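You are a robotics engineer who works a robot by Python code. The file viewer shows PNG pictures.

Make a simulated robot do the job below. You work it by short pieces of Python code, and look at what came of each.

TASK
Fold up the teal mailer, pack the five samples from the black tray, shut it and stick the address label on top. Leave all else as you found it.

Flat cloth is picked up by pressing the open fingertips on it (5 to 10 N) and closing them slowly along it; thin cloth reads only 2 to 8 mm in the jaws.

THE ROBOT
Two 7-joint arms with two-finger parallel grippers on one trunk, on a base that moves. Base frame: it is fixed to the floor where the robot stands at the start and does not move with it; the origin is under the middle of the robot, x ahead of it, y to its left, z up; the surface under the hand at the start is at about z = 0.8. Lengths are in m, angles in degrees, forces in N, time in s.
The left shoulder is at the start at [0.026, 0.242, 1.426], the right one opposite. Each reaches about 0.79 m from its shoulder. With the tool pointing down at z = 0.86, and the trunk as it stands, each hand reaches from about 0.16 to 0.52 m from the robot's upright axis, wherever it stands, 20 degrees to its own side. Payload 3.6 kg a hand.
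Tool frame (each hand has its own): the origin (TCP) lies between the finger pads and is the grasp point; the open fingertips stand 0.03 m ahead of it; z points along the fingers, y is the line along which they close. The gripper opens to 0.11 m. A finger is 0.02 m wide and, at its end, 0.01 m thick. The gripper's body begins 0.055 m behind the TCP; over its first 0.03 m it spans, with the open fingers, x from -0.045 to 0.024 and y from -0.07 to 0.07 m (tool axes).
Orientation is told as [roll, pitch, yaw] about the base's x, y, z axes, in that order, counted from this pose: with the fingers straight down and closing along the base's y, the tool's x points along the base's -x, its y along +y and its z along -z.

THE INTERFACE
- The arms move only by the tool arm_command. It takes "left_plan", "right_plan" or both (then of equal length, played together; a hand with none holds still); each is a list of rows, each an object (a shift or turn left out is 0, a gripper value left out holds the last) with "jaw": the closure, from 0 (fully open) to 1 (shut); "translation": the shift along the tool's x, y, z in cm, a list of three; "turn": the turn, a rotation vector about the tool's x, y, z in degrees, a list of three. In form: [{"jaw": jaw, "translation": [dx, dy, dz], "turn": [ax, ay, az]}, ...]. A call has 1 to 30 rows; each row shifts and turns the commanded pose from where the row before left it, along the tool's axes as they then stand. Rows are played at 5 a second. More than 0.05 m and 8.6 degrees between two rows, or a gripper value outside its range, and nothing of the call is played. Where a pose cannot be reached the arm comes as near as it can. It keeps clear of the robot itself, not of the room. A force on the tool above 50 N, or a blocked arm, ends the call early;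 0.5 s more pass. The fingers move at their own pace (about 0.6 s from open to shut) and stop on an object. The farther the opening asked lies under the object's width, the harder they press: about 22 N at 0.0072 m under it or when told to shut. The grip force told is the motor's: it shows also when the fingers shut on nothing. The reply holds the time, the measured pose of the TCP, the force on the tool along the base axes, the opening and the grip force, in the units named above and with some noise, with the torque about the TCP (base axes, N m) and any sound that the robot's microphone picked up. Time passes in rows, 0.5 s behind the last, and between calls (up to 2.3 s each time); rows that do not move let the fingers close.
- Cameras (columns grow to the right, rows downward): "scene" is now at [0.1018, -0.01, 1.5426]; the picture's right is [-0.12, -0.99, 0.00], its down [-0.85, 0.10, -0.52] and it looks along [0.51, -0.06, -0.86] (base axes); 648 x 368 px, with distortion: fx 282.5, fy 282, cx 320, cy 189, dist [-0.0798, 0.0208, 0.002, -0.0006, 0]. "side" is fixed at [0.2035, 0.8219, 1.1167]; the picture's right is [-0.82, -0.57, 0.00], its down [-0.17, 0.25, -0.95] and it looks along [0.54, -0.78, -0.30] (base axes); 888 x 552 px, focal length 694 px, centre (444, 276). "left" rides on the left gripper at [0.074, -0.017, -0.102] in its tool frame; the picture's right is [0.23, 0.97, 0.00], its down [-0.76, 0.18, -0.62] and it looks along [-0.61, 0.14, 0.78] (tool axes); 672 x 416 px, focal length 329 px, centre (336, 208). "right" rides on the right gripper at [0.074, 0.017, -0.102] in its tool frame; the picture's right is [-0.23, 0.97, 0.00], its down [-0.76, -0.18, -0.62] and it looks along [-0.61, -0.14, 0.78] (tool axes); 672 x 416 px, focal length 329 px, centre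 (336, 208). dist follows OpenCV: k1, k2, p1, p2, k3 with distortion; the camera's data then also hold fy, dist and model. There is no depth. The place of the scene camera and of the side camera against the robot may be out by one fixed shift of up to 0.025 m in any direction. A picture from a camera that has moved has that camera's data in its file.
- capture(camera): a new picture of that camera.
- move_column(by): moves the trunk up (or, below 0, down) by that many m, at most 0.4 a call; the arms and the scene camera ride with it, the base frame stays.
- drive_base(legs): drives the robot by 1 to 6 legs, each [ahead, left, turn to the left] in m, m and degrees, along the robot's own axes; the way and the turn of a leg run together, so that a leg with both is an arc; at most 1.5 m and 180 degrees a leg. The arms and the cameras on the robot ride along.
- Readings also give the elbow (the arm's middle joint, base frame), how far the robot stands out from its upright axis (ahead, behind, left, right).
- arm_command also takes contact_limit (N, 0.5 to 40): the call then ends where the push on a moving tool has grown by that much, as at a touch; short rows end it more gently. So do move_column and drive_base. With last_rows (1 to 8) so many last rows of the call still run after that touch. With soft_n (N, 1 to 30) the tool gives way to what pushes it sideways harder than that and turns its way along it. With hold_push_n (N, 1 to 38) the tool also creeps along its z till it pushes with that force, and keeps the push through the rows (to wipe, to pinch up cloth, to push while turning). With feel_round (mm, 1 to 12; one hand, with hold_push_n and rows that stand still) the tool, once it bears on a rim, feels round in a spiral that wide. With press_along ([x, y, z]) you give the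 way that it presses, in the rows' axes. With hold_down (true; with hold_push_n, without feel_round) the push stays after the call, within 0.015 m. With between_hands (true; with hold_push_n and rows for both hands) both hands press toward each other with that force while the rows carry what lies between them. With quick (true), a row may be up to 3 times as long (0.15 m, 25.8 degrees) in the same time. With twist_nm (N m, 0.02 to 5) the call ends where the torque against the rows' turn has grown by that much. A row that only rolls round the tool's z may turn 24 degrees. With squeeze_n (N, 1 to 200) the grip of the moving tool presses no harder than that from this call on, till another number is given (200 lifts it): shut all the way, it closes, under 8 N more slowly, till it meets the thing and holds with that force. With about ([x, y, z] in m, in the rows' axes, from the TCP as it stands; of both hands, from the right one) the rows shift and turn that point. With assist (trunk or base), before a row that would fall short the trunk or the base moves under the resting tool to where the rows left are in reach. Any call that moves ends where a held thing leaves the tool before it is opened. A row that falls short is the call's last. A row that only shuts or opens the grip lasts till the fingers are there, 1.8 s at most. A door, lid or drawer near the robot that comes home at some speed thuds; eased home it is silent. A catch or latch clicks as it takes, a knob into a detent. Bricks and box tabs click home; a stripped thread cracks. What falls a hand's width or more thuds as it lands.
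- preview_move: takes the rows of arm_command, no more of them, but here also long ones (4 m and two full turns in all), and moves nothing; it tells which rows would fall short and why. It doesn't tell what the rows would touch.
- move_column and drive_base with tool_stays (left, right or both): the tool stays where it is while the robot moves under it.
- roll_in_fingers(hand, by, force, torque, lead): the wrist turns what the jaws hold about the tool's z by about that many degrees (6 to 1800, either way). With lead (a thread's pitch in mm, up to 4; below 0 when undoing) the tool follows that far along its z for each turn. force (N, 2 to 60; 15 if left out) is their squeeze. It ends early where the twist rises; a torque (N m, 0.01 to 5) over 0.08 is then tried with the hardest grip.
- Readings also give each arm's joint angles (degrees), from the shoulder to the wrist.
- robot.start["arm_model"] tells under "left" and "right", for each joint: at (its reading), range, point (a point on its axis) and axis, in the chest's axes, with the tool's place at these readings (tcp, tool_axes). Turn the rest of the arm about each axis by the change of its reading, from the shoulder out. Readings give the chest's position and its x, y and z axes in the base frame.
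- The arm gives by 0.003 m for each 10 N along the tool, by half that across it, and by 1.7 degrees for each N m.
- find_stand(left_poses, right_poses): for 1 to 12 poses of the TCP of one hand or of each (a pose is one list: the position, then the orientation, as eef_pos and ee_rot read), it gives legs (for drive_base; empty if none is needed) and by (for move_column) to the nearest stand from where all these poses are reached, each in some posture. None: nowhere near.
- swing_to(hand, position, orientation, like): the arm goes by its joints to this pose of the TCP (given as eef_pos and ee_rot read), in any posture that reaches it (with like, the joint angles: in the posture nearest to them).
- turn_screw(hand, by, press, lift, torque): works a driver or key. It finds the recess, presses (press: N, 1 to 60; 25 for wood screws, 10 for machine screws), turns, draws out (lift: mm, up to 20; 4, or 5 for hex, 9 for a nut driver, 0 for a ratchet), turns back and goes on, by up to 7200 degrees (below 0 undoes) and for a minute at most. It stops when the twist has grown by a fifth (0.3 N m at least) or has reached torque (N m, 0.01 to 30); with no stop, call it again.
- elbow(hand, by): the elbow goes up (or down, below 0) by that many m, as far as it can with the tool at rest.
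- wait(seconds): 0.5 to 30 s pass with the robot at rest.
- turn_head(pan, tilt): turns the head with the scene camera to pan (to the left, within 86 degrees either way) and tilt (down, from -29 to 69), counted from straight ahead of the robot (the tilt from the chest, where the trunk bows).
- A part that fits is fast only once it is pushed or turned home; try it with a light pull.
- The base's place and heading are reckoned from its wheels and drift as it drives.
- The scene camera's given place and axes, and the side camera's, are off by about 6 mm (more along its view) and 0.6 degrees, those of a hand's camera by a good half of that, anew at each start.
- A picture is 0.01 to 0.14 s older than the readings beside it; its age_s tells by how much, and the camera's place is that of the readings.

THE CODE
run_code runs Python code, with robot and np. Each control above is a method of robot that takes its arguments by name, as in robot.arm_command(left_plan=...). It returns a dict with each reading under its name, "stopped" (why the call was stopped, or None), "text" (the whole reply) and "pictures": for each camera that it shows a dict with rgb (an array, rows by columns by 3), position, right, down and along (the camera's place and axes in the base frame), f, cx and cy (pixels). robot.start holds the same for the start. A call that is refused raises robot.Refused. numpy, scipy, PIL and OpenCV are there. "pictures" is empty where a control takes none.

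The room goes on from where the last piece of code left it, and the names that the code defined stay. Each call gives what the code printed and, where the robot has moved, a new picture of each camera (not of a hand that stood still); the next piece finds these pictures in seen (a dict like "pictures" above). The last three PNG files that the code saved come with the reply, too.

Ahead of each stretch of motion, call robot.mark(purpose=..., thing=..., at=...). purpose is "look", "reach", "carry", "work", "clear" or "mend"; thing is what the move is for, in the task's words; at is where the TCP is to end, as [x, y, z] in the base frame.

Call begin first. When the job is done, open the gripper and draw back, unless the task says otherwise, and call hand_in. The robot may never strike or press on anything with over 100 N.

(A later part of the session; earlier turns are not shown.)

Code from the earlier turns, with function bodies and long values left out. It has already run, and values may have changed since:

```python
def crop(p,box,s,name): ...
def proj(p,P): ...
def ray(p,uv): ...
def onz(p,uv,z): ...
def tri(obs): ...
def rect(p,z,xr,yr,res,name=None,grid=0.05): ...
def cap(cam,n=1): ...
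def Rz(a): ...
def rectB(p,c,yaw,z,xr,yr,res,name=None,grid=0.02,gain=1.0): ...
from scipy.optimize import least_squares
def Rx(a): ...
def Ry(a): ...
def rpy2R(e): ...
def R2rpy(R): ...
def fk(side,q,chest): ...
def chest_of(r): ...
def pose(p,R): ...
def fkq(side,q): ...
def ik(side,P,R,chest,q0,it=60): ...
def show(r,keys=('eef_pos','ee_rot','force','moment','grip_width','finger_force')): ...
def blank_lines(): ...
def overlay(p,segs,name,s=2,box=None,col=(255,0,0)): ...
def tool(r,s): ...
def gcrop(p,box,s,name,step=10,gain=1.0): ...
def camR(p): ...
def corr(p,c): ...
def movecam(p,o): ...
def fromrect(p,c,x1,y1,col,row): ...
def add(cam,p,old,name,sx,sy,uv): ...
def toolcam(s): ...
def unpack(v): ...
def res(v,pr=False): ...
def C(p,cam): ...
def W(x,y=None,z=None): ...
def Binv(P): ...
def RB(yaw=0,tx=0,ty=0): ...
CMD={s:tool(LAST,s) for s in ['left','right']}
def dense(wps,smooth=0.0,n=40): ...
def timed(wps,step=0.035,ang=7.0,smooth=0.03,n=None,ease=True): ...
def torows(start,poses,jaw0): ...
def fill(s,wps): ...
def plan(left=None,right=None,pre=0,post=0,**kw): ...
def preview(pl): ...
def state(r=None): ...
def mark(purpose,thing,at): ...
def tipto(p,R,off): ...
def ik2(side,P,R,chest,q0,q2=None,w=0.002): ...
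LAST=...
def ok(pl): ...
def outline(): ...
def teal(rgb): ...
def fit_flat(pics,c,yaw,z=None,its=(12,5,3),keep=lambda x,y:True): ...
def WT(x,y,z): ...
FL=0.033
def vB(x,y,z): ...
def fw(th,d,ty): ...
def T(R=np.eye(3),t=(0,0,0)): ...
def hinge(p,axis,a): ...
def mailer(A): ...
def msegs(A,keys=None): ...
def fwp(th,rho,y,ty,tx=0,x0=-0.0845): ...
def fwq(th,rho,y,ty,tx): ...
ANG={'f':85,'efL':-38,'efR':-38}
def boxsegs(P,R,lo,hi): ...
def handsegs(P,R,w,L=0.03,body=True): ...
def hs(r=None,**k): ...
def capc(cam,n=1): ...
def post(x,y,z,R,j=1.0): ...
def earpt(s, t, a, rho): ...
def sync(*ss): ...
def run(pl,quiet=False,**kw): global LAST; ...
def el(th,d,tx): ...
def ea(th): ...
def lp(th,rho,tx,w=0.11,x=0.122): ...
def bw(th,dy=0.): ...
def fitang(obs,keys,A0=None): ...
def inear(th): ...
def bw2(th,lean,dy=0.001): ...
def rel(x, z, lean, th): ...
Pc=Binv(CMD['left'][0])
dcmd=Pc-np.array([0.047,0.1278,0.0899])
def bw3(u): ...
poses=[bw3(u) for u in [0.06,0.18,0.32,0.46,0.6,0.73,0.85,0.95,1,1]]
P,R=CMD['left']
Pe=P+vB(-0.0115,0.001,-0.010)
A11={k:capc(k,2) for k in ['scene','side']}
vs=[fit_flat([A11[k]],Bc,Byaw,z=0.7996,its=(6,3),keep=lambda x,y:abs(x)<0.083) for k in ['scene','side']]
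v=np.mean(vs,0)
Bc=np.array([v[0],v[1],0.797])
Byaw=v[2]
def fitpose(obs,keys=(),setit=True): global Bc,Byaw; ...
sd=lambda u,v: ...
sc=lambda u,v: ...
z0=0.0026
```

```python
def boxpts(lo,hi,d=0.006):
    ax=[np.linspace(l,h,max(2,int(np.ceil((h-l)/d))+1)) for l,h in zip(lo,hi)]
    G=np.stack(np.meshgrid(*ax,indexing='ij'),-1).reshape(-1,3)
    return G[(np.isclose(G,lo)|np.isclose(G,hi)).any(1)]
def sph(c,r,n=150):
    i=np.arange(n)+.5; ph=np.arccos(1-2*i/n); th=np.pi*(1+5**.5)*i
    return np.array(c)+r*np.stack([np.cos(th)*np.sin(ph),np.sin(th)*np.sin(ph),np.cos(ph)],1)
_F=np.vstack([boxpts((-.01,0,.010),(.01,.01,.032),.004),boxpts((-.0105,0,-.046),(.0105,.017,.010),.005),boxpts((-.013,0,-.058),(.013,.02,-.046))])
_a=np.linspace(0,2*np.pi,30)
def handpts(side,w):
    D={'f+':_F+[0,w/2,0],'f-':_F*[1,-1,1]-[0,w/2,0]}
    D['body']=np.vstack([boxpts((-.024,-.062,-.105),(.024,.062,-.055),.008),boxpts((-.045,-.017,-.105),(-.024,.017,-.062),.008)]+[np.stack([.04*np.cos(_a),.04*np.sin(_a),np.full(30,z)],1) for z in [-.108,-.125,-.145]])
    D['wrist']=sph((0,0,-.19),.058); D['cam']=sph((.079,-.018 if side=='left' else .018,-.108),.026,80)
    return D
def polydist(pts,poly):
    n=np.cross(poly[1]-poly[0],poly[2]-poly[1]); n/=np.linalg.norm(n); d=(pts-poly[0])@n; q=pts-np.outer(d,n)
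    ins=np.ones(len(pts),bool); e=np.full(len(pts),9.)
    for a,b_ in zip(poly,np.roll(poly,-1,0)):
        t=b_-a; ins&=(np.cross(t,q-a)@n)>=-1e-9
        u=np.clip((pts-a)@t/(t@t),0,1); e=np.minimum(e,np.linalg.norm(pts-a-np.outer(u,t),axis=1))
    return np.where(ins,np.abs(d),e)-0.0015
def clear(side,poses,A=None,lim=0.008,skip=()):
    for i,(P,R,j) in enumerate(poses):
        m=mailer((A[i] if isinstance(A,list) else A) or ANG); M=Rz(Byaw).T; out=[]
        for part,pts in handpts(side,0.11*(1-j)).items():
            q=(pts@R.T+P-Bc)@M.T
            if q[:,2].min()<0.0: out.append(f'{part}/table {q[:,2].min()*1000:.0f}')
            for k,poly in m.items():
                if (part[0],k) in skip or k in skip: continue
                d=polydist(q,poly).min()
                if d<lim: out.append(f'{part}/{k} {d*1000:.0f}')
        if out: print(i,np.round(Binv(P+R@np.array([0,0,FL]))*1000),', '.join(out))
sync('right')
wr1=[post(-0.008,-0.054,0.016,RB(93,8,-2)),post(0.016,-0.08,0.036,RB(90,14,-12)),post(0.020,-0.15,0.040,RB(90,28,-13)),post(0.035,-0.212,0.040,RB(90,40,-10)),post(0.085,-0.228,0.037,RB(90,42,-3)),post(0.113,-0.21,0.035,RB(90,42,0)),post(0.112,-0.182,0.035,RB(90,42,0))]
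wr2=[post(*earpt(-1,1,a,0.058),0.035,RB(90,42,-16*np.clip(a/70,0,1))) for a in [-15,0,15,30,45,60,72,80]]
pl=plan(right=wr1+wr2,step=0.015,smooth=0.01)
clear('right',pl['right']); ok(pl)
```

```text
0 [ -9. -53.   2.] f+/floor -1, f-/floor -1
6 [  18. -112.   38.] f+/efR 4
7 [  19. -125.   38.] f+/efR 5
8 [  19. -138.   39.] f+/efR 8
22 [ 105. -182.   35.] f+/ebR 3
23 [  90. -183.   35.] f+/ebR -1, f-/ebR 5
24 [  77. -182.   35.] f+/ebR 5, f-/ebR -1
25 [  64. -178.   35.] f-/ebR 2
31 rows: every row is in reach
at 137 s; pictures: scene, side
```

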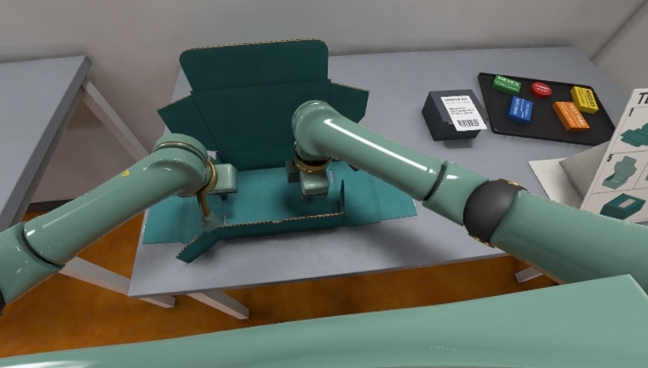

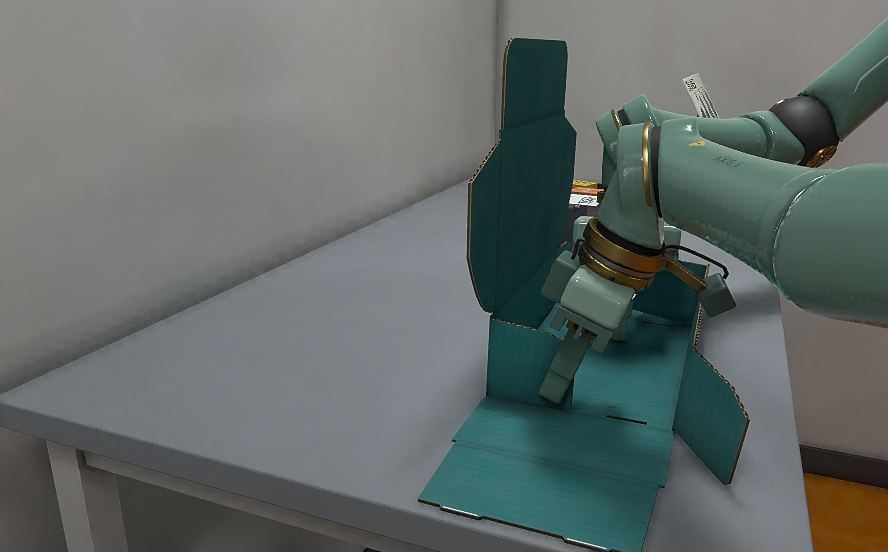

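```python
P,R=CMD['left']; dn=R.T@np.array([0,0,-1.])
mark('work','teal mailer back wall',P)
run({'left':[(P,R,1.0)]*4},hold_push_n=22,hold_down=True,press_along=[float(x) for x in dn])
wr1[1]=post(0.020,-0.08,0.036,RB(90,14,-12)); wr1[2]=post(0.025,-0.15,0.040,RB(90,28,-13))
wr2[-1]=post(*earpt(-1,1,83,0.058),0.035,RB(90,42,-16))
P,R=CMD['right']
mark('reach','teal mailer ear',wr1[-1][0]); run(plan(right=[(P+[0,0,0.014],R)]+wr1,step=0.026,smooth=0.012))
mark('work','teal mailer ear',wr2[-1][0]); run(plan(right=wr2,step=0.012,smooth=0.006,post=1))
```

```text
t 137.8 stopped: None chest [0.0486, 0.0512, 1.2495]
 left  B=[  9.9 125.1  46.8] rpy=[  0.1 -20.5  -1. ] F=[ 2.8  3.3 24.2] M=[ 0.03 -0.04  0.11] w=0.0025 g=21.7 err=[ 0.8 -0.   5.6] q=[ 40  37 -62 106  59 -96  87]
 right B=[ -9.6 -59.1  36.9] rpy=[-0.3 -7.8 95.3] F=[-3.2 -3.8 27.5] M=[-0.26  0.11 -0.03] w=0.0001 g=17.3 err=[-0.8 -1.2  8.7] q=[  44   10  -59   84   77 -110   -3]
  > left joints allow a turn about the tool's z of: [290.0, -130.0]
t 141.0 stopped: None chest [0.0508, 0.0521, 1.2499]
 left  B=[ 10.5 124.6  45.5] rpy=[ -0.  -20.   -1.2] F=[-0.1  3.4 22. ] M=[0.07 0.16 0.11] w=0.0027 g=22.2 err=[-0.1  0.1  5.4] q=[ 40  37 -62 106  59 -96  87]
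 right B=[ 110.  -207.6   56.3] rpy=[  0.3 -41.5  90.1] F=[1.4 0.3 0.1] M=[ 0.    0.06 -0.01] w=0.0001 g=16.8 err=[-2.  -3.6 -3.2] q=[ 49  23 -42  55 110 -89 -56]
  > right joints allow a turn about the tool's z of: [250.0, -120.0]
t 143.7 stopped: None chest [0.0494, 0.0507, 1.2487]
 left  B=[ 10.6 124.5  45.3] rpy=[  0.1 -19.9  -1.2] F=[-1.5  3.1 21.5] M=[ 0.02 -0.04  0.06] w=0.0027 g=21.9 err=[-0.  -0.   5.2] q=[ 40  37 -62 106  59 -96  87]
 right B=[  22.5 -161.4   55.3] rpy=[-20.6 -39.3 103.5] F=[ 2.4 -7.2  1.9] M=[-0.08 -0.03 -0.05] w=0.0001 g=17.6 err=[ 0.3 -6.7 -3.3] q=[ 28  33 -40  95  86 -68 -49]
  > right joints allow a turn about the tool's z of: [220.0, -120.0]
at 144 s; pictures: scene, right, side
```

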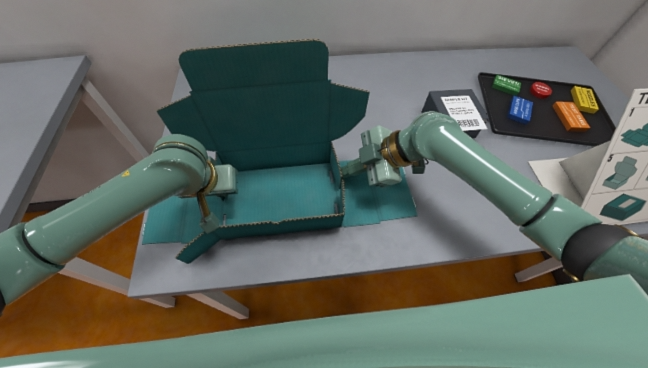

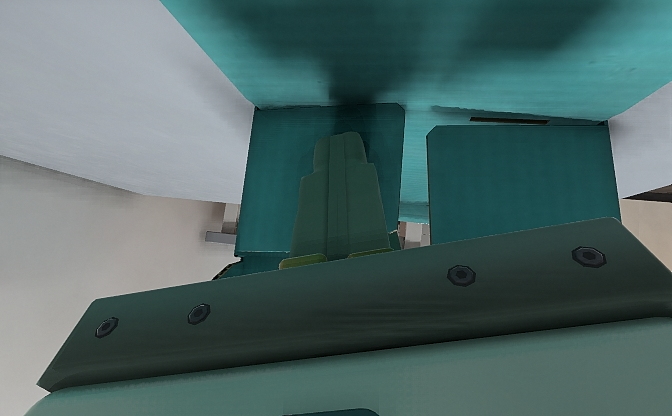

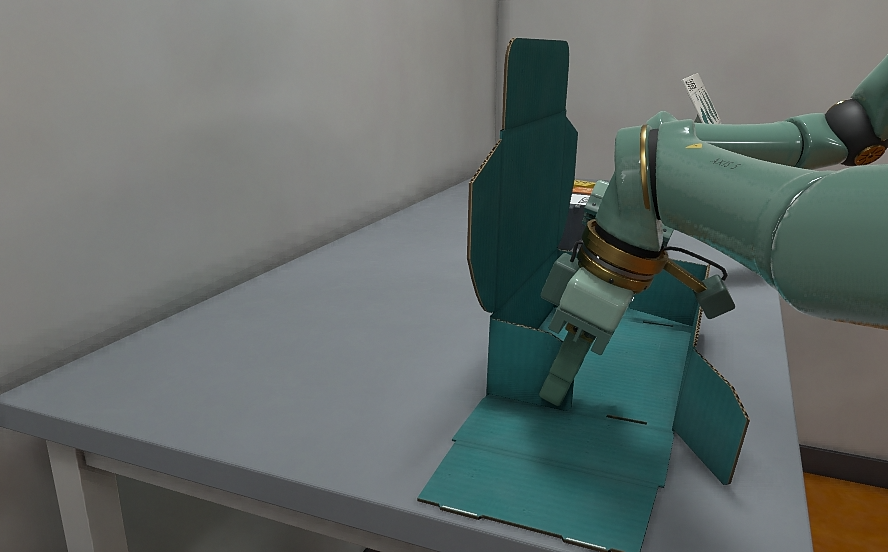

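```python
A12={k:capc(k,2) for k in ['scene','right']}
ANG['ebR']=86
overlay(A12['scene'],msegs(ANG),'a.png',s=8,box=(300,130,430,240)); overlay(A12['right'],msegs(ANG,['ebR','efR','oR','iR','floor']),'b.png')
gcrop(A12['scene'],(300,130,430,240),8,'c.png',10,1.6)
```

```text
at 144 s; pictures: a.png, b.png, c.png
```

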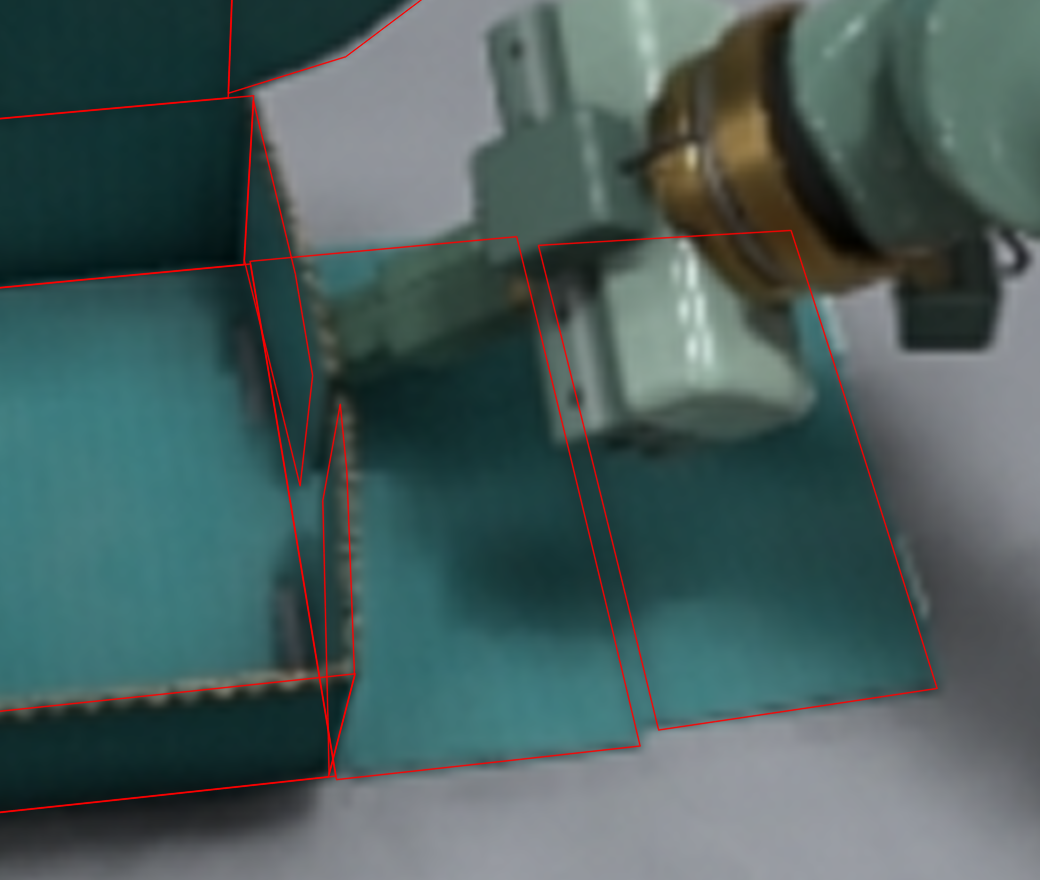

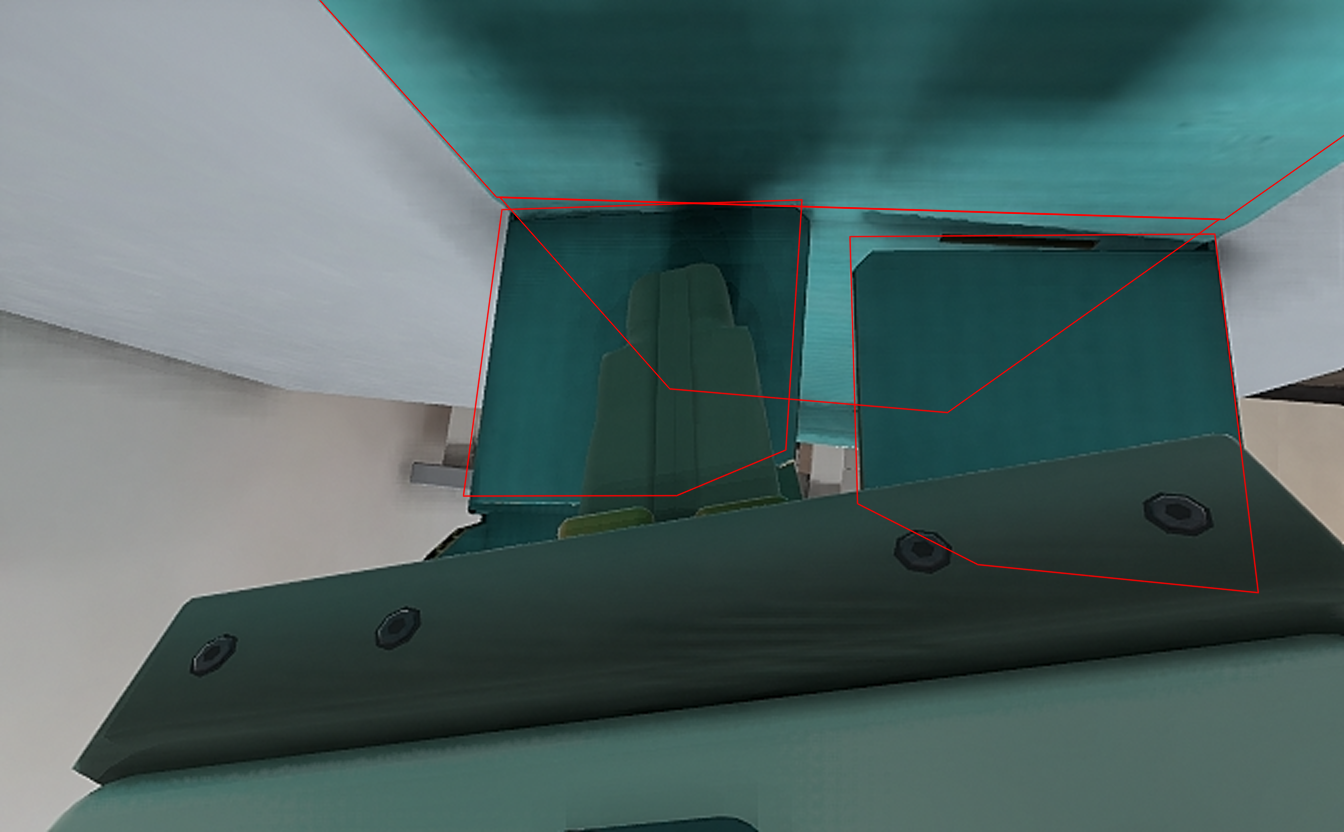

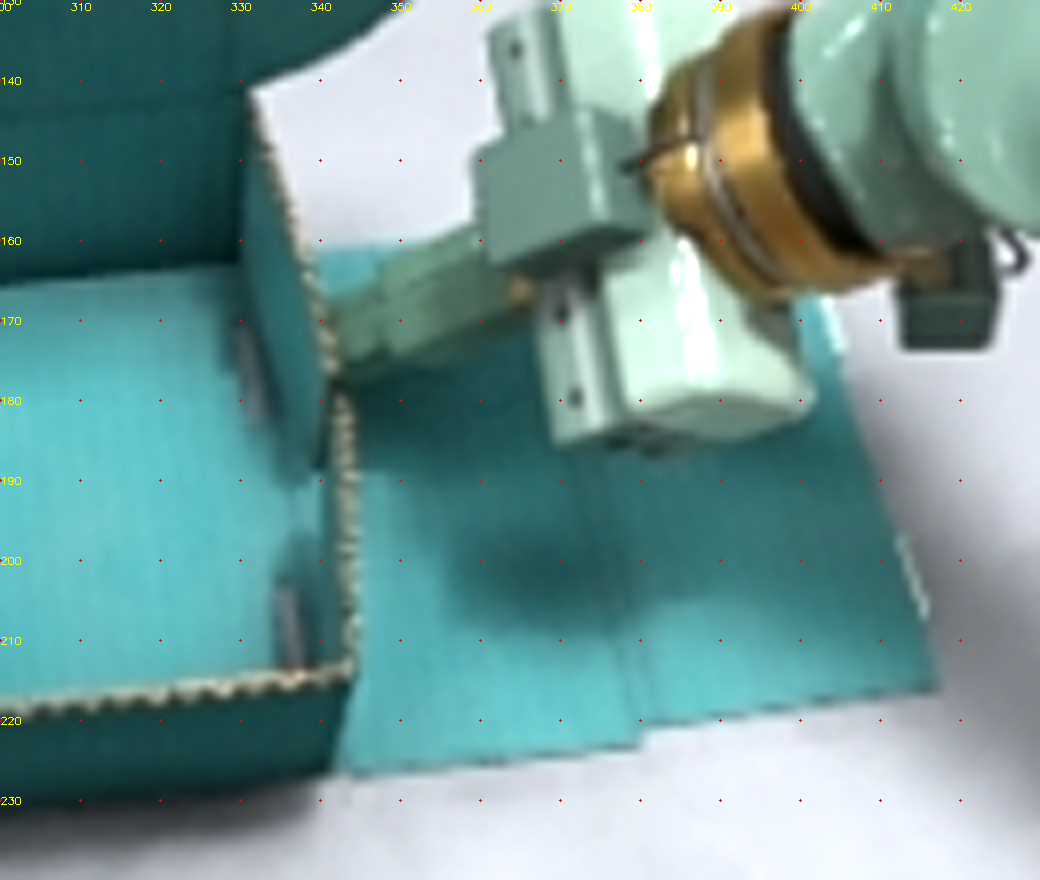

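```python
P,R=CMD['right']
mark('work','teal mailer ear',P+vB(0,0.0095,0))
run(plan(right=[(P+vB(0,0.0095,0),R)],step=0.004,smooth=0,post=1))
p=capc('scene'); ANG['ebR']=91; overlay(p,msegs(ANG),'a.png',s=8,box=(300,130,430,240))
# the commanded pose lay about (-2,-3.6,-3.2) mm from my record in free air
CMD['right']=(CMD['right'][0]+vB(-0.002,-0.0036,-0.0032),CMD['right'][1])
offR=np.array([0,-0.055,FL]); Rs=RB(0,2.2,0)
pe=tipto(W(0.004,-0.2951-0.004,0.004),Rs,offR)
P,R=CMD['right']
w=[(P+vB(-0.005,-0.035,0.008),RB(80,36,-12),1.0),(pe+vB(0,0.005,0.035),RB(25,12,-3),0.2),(pe+vB(0,-0.002,0.014),Rs,0.0),(pe,Rs,0.0)]
pl=plan(right=w,step=0.025,smooth=0.008,post=1)
clear('right',pl['right'])
if ok(pl):
    mark('reach','teal mailer side wall',pe); run(pl,squeeze_n=200)
    P,R=tool(LAST,'right'); print('tip',Binv(P+R@offR))
    p=capc('right'); overlay(p,msegs(ANG,['ebR','efR','oR','iR','floor']),'b.png')
    p=capc('scene'); overlay(p,msegs(ANG),'c.png',s=8,box=(300,130,430,240))
```

```text
t 144.8 stopped: None chest [0.0511, 0.0497, 1.2493]
 left  B=[  9.7 126.   44.6] rpy=[  0.  -20.   -0.8] F=[-3.   4.3 20.5] M=[0.05 0.09 0.19] w=0.0027 g=22.2 err=[-0.8  1.5  4.5] q=[ 40  37 -62 106  59 -96  87]
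 right B=[  19.8 -152.7   56.3] rpy=[-20.4 -39.1 103.4] F=[  0.4 -11.5   0.3] M=[-0.17  0.01 -0.04] w=0.0001 g=17.4 err=[-2.4 -7.6 -2.3] q=[ 28  32 -41  95  85 -68 -47]
  > right joints allow a turn about the tool's z of: [220.0, -120.0]
0 [  26. -135.   33.] f+/ebR 2, f-/ebR 2
16 [   4. -244.    6.] f+/oR 6, f-/iR 4
17 [   4. -244.    6.] f+/oR 6, f-/iR 4
18 rows: every row is in reach
t 149.2 stopped: None chest [0.051, 0.0507, 1.2494]
 left  B=[  9.8 126.   44.4] rpy=[  0.  -20.   -0.8] F=[-2.   3.1 21.3] M=[0.14 0.17 0.2 ] w=0.0028 g=21.8 err=[-0.7  1.4  4.3] q=[ 40  37 -62 106  59 -96  87]
 right B=[   5.  -244.8   38.9] rpy=[ 1.9  0.4 -0.1] F=[-0.7 -1.1 -0.2] M=[-0.01  0.01  0.02] w=0.1099 g=0.0 err=[ 1.   0.6 -0.2] q=[  42   34  -55   95   85 -110   82]
  > right joints allow a turn about the tool's z of: [90.0, -250.0]
tip [ 0.0047 -0.2986  0.0041]
at 149 s; pictures: scene, right, side, a.png, b.png, c.png
```

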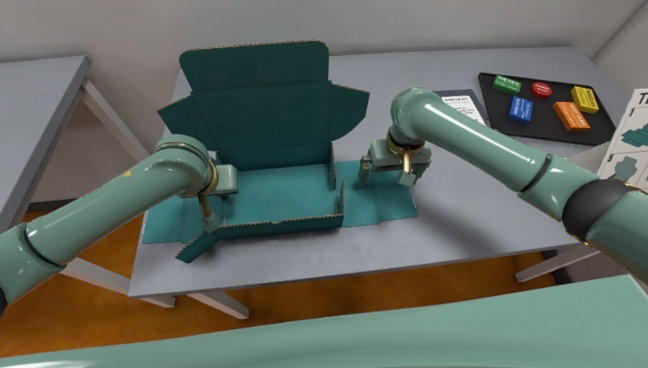

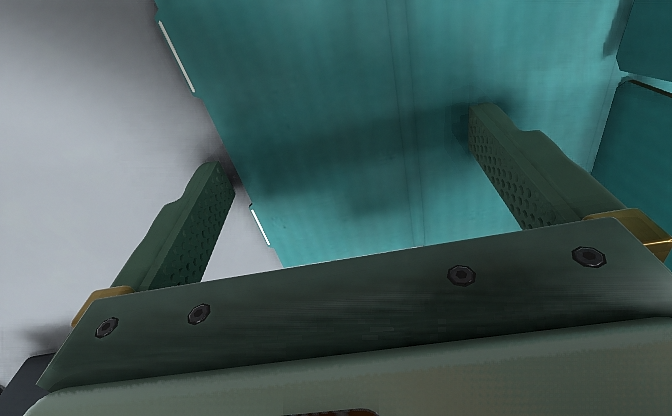

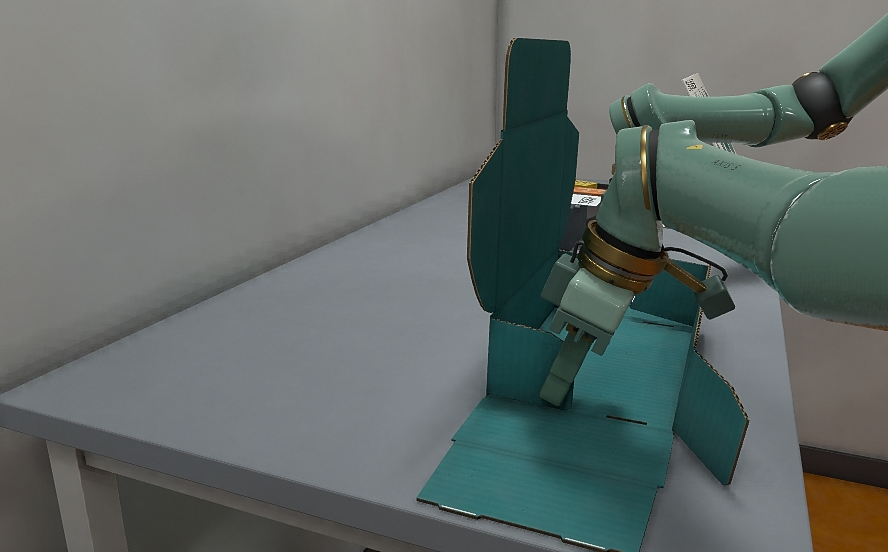

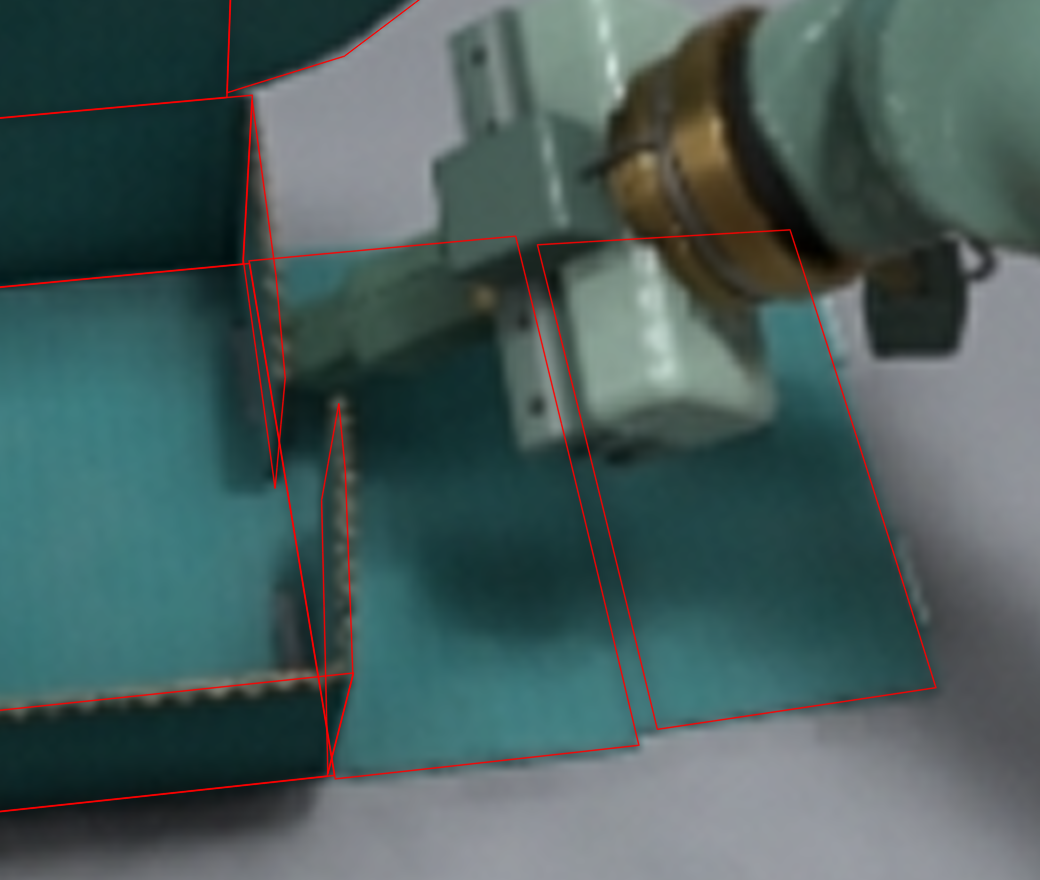

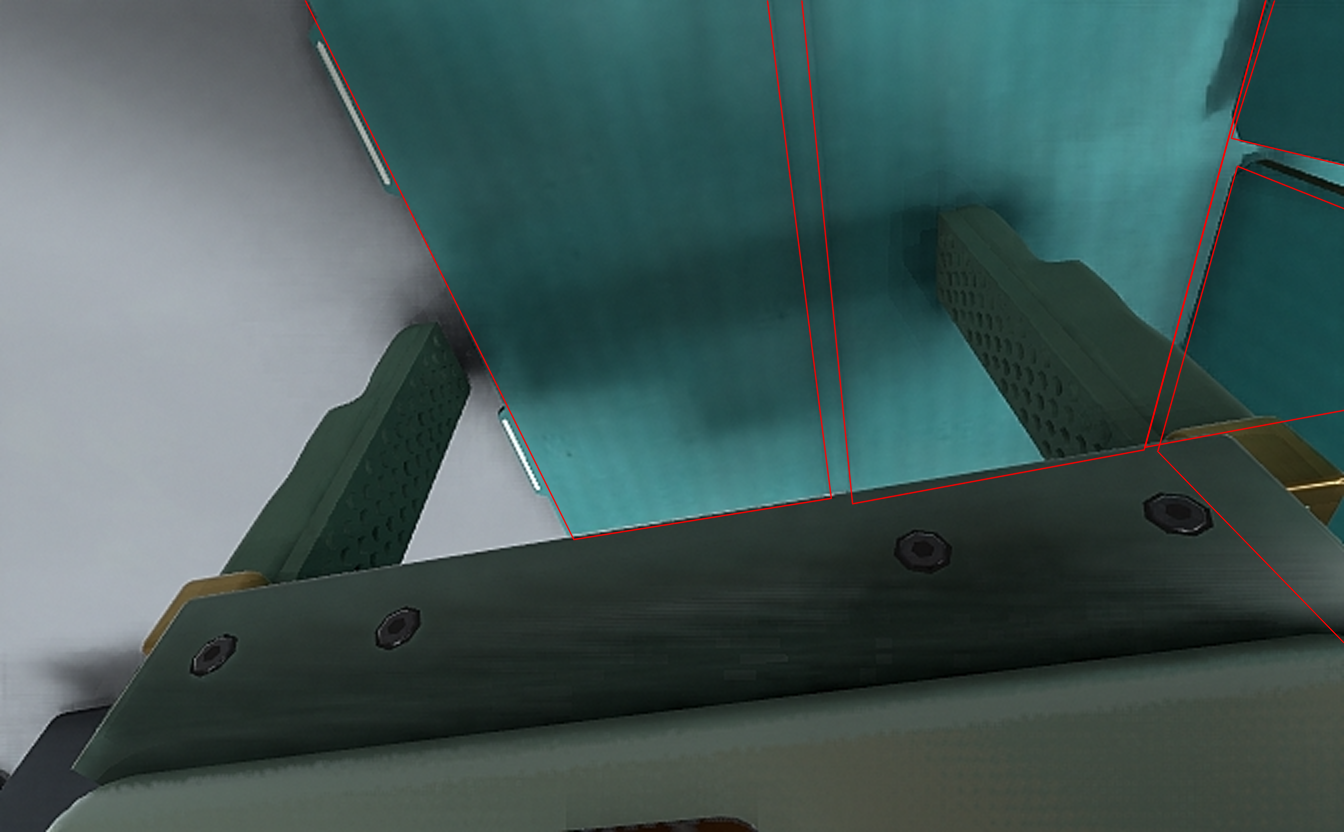

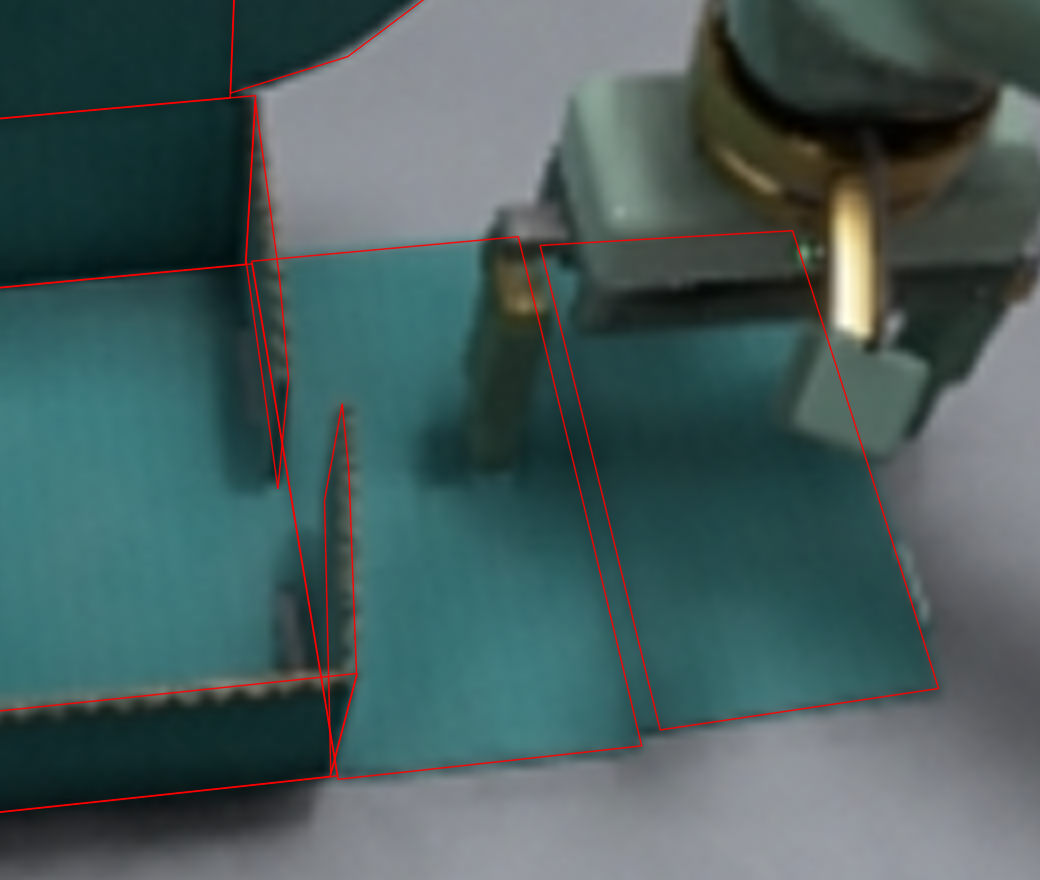

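```python
ANG.update(ebR=92,b=92.2)
P,R=CMD['right']
mark('work','teal mailer side wall',P+vB(0,0.004,-0.004))
r=run(plan(right=[(P+vB(0,0.0008,-0.0045),R),(P+vB(0,0.0068,-0.0045),R)],step=0.002,smooth=0,ease=False,post=2))
P,R=tool(r,'right'); print('tip',Binv(P+R@offR))
p=capc('right'); gcrop(p,(170,110,290,230),7,'a.png',20,1.8)
```

```text
t 150.9 stopped: None chest [0.0512, 0.0502, 1.2494]
 left  B=[  9.8 126.   44.3] rpy=[  0.  -20.   -0.8] F=[-2.5  3.9 20.5] M=[0.1  0.23 0.18] w=0.0028 g=21.7 err=[-0.7  1.4  4.2] q=[ 40  37 -62 106  59 -96  87]
 right B=[   5.2 -240.7   35.4] rpy=[ 1.5  0.3 -0.2] F=[ 0.9 -4.9 -0.3] M=[-0.16  0.01 -0.02] w=0.1099 g=0.0 err=[ 1.2 -2.1  0.8] q=[  42   33  -55   94   84 -110   82]
  > right joints allow a turn about the tool's z of: [90.0, -250.0]
tip [ 0.0049 -0.2948  0.001 ]
at 151 s; pictures: scene, right, side, a.png
```

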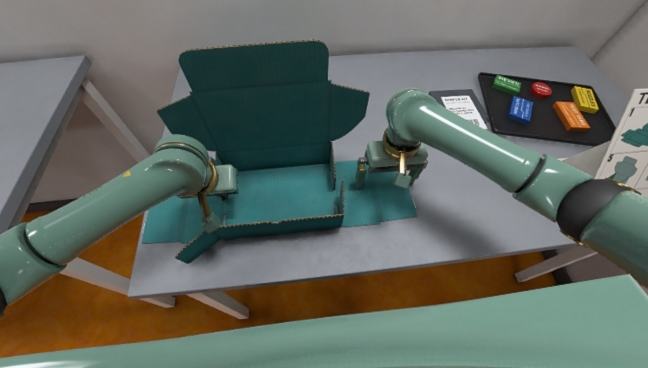

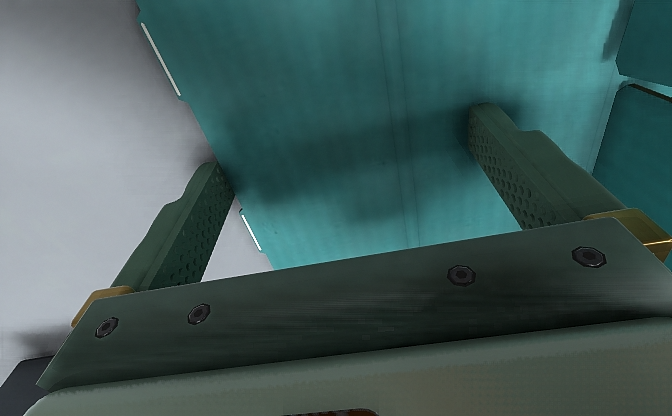

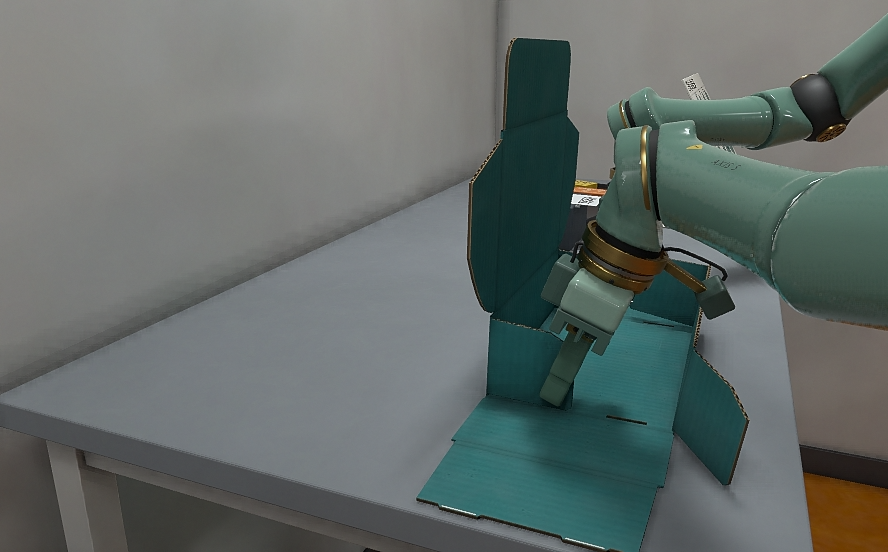

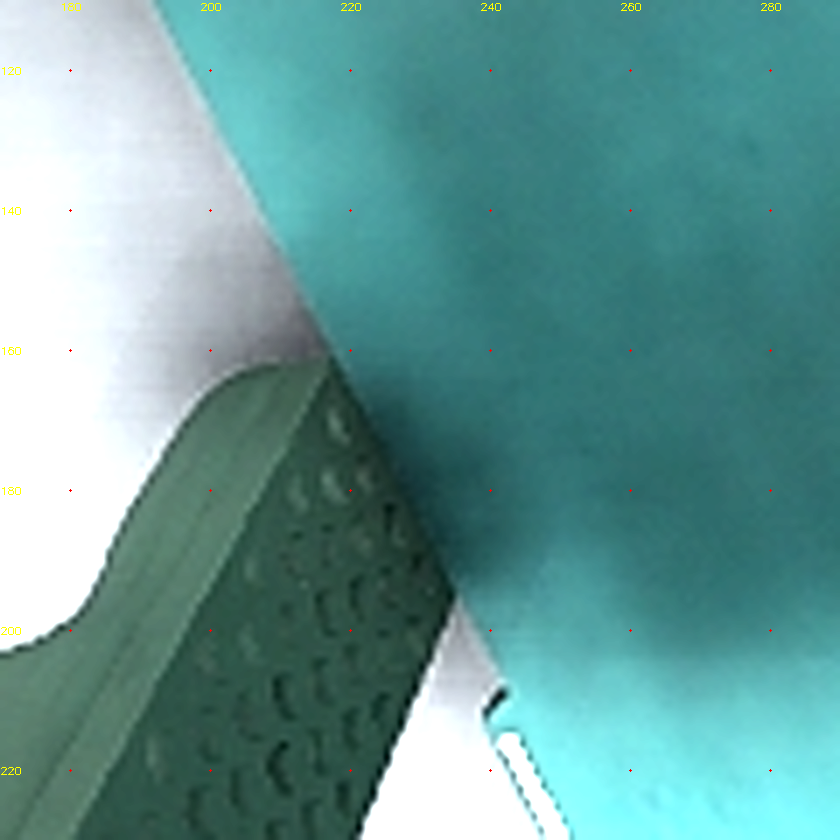

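```python
P,R=CMD['right']
r=run({'right':[(P+vB(0,-0.0005,-0.0012),R,0.),(P+vB(0,-0.0005,-0.0024),R,0.),(P+vB(0,0.0007,-0.0024),R,0.),(P+vB(0,0.0019,-0.0024),R,0.),(P+vB(0,0.0019,-0.0024),R,0.)]})
Pm,Rm=tool(r,'right'); print('tip',Binv(Pm+Rm@offR))
F=Rz(Byaw).T@np.array(r['right_force'])
if -F[1]>6.5 and F[2]>1.5:
    P,R=CMD['right']
    def ia(th,d=0.0):
        t=np.radians(th); rho=0.080
        return (P+vB(0,rho-(rho-d)*np.cos(t),0.0012+(rho-d)*np.sin(t)),R,0.)
    poses=[ia(th,0.0008*min(1,th/20)) for th in [0,1.5,4,6.5,9,12,15,18,21,24,27,30,33,33]]
    mark('work','teal mailer side wall',poses[-1][0]); r=run({'right':poses})
    Pm,Rm=tool(r,'right'); print('tip',Binv(Pm+Rm@offR))
```

```text
t 152.0 stopped: None chest [0.0503, 0.0496, 1.2493]
 left  B=[  9.8 126.   44.3] rpy=[  0.  -20.   -0.8] F=[-0.2  3.6 22.2] M=[ 0.07 -0.16  0.18] w=0.0028 g=22.2 err=[-0.7  1.4  4.2] q=[ 40  37 -62 106  59 -96  87]
 right B=[   5.4 -240.5   33.7] rpy=[ 1.4  0.3 -0.2] F=[ -1.1 -10.    2.6] M=[-0.1  -0.01 -0.02] w=0.1099 g=0.3 err=[ 1.4 -3.8  1.5] q=[  42   33  -55   93   84 -110   82]
  > right joints allow a turn about the tool's z of: [90.0, -250.0]
tip [ 0.005  -0.2947 -0.0006]
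t 154.9 stopped: None chest [0.0504, 0.0496, 1.2493]
 left  B=[  9.9 126.4  44.1] rpy=[ -0.  -20.1  -0.7] F=[ 0.2  1.8 21. ] M=[ 0.06 -0.25  0.19] w=0.0028 g=21.9 err=[-0.7  1.8  4. ] q=[ 40  37 -62 106  59 -96  87]
 right B=[   5.5 -226.9   78.2] rpy=[ 0.4  0.3 -0.3] F=[ -0.7 -12.1   4.5] M=[-0.58  0.05 -0.08] w=0.1099 g=0.3 err=[ 1.5 -3.8  1.7] q=[  47   33  -57   98   92 -118   92]
  > right joints allow a turn about the tool's z of: [80.0, -260.0]
tip [ 0.0051 -0.2817  0.0448]
at 155 s; pictures: scene, right, side
```

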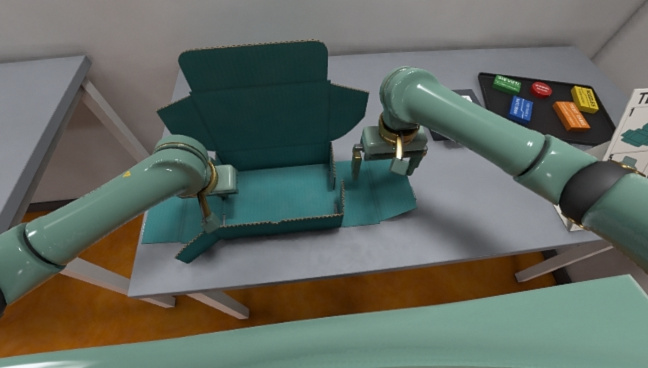

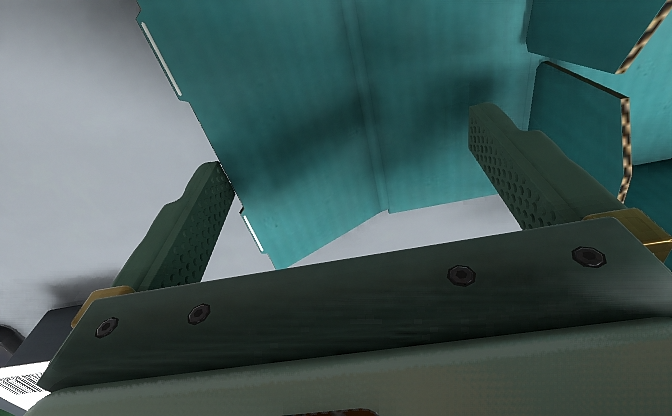

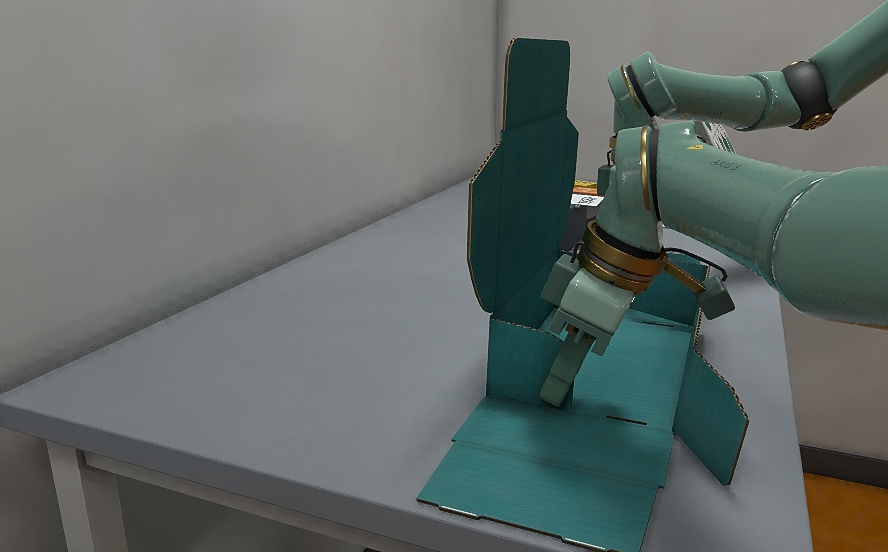

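```python
poses=[ia(th,0.0008-0.0005*(th-33)/42) for th in [35,39,44,49,54,59,64,69,73,75]]
mark('work','teal mailer side wall',poses[-1][0]); r=run({'right':poses})
Pm,Rm=tool(r,'right'); print('tip',Binv(Pm+Rm@offR))
p=capc('right'); crop(p,(100,0,500,280),3,'a.png')
```

```text
t 157.3 stopped: None chest [0.0505, 0.0517, 1.2499]
 left  B=[  9.3 126.   43.9] rpy=[ -0.1 -20.1  -0.7] F=[ 0.5  1.7 21.5] M=[0.14 0.1  0.2 ] w=0.0028 g=21.9 err=[-1.2  1.4  3.8] q=[ 40  37 -62 106  59 -96  87]
 right B=[   6.5 -177.1  112.6] rpy=[ 0.9  0.3 -0.2] F=[-1.4 -2.3  6.5] M=[-0.44 -0.01 -0.09] w=0.1099 g=0.0 err=[2.5 0.3 2.2] q=[  53   28  -60   99   98 -125  103]
  > right joints allow a turn about the tool's z of: [70.0, -280.0]
tip [ 0.0062 -0.2316  0.0787]
at 157 s; pictures: scene, right, side, a.png
```

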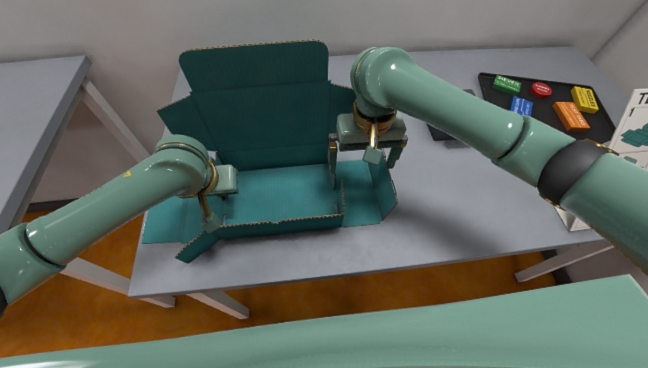

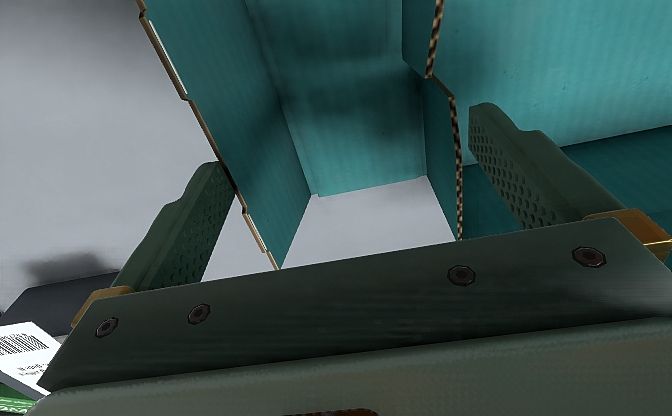

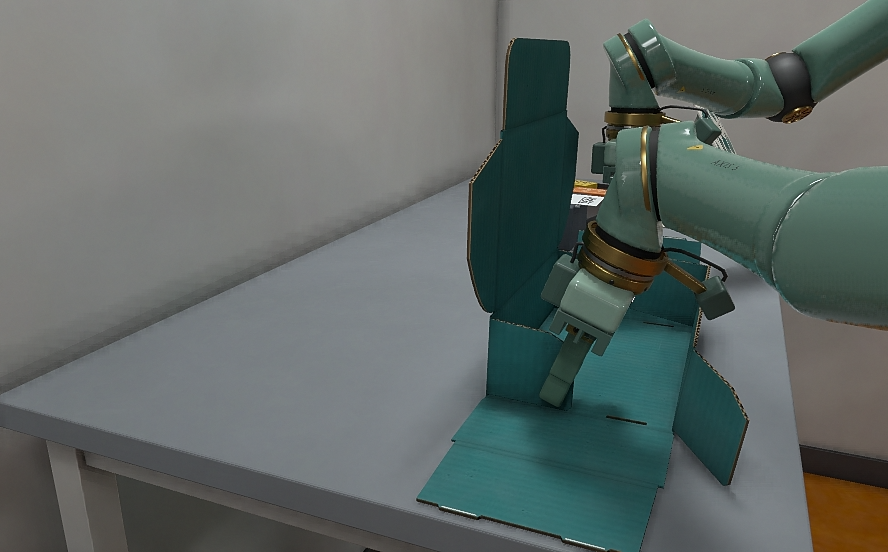

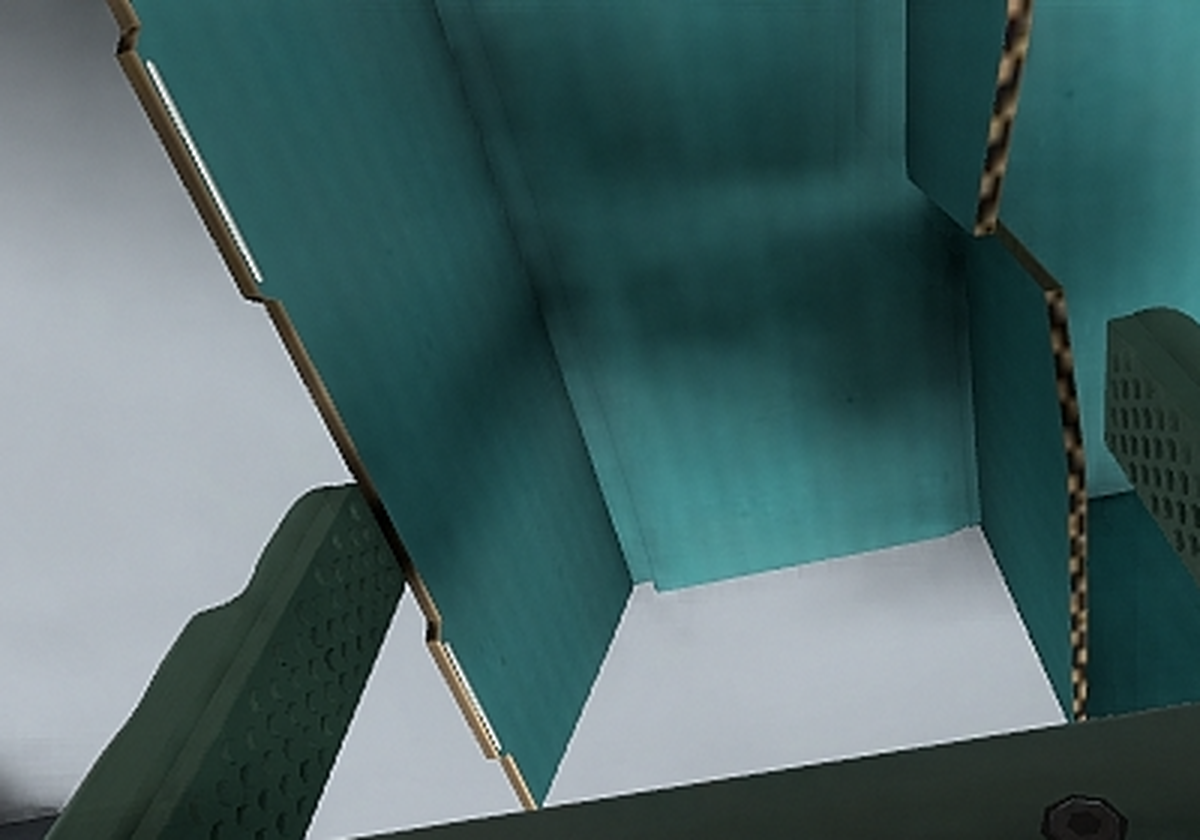

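```python
def sidept(al,be,rho,b1=None):
    a=np.radians(al); g=np.radians(al+be); m=a+np.radians(max(0,be-90) if b1 is None else b1)
    u=lambda t:np.array([np.cos(t),np.sin(t)])
    return np.array([0.1275,0.0018])+0.0825*u(a)+0.006*u(m)+rho*u(g)+0.0015*np.array([np.sin(g),-np.cos(g)])
def spose(s,Yz,tau,w=0.0,oy=0.009,x=0.002,ty=0):
    "s=+1 left, -1 right; Yz = (distance out, height) of the inner finger's tip, oy from its pad"
    R=RB(0,-s*tau,ty); return (tipto(W(x,s*Yz[0],Yz[1]),R,[0,-s*(w/2+oy),FL]),R,1-w/0.11)
P,R=CMD['right']
w1=[(P+vB(0,-0.004,0.016),R,0.0),spose(-1,(0.235,0.108),12,0.035),spose(-1,(0.288,0.085),24),spose(-1,(0.297,0.05),28),spose(-1,(0.284,0.034),28)]
w2=[spose(-1,sidept(a,b_,rh),t) for a,b_,rh,t in [(0,42,0.068,28),(0,54,0.065,28),(6,60,0.064,27),(15,61,0.064,22),(24,61,0.064,17),(33,61,0.064,12)]]
A=dict(ANG,iR=39)
pl=plan(right=w1,step=0.022,smooth=0.008); clear('right',pl['right'],A)
if ok(plan(right=w1+w2,step=0.022,smooth=0.008)):
    mark('reach','teal mailer side wall',w1[-1][0]); run(pl)
    p=capc('scene'); overlay(p,msegs(A),'a.png',s=8,box=(300,130,430,240))
    mark('work','teal mailer side wall',w2[-1][0]); run(plan(right=w2,step=0.009,smooth=0.004,post=1))
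    A=dict(ANG,iR=61,oR=33)
    p=capc('scene'); overlay(p,msegs(A),'b.png',s=8,box=(300,110,430,240))
    p=capc('right'); overlay(p,msegs(A,['oR','iR','ebR','efR','dR']),'c.png')
```

```text
17 rows: every row is in reach
t 159.8 stopped: None chest [0.051, 0.0519, 1.2499]
 left  B=[  9.3 126.   43.9] rpy=[ -0.1 -20.1  -0.7] F=[ 0.4  1.8 20.6] M=[ 0.13 -0.16  0.17] w=0.0028 g=21.9 err=[-1.2  1.4  3.8] q=[ 40  37 -62 106  59 -96  87]
 right B=[   3.7 -305.8   60.7] rpy=[27.2  0.2  0.3] F=[ 0.8  1.1 -0.3] M=[-0.01 -0.02 -0.01] w=0.0 g=17.1 err=[1.7 1.6 1.8] q=[ 29  43 -32  92 102 -97  52]
  > right joints allow a turn about the tool's z of: [120.0, -230.0]
t 163.4 stopped: None chest [0.051, 0.0519, 1.2501]
 left  B=[  9.3 126.   43.7] rpy=[ -0.1 -20.1  -0.7] F=[-0.4  2.9 23. ] M=[ 0.04 -0.22  0.19] w=0.0028 g=22.3 err=[-1.2  1.4  3.6] q=[ 40  37 -62 106  59 -96  87]
 right B=[   4.3 -212.   146.1] rpy=[11.5  0.4 -0.3] F=[ 0.6 -1.4 -0.3] M=[-0.05 -0.02  0.  ] w=0.0 g=17.4 err=[2.3 2.4 1.7] q=[  49   37  -51  106  104 -118   93]
  > right joints allow a turn about the tool's z of: [80.0, -280.0]
at 163 s; pictures: scene, right, side, a.png, b.png, c.png
```

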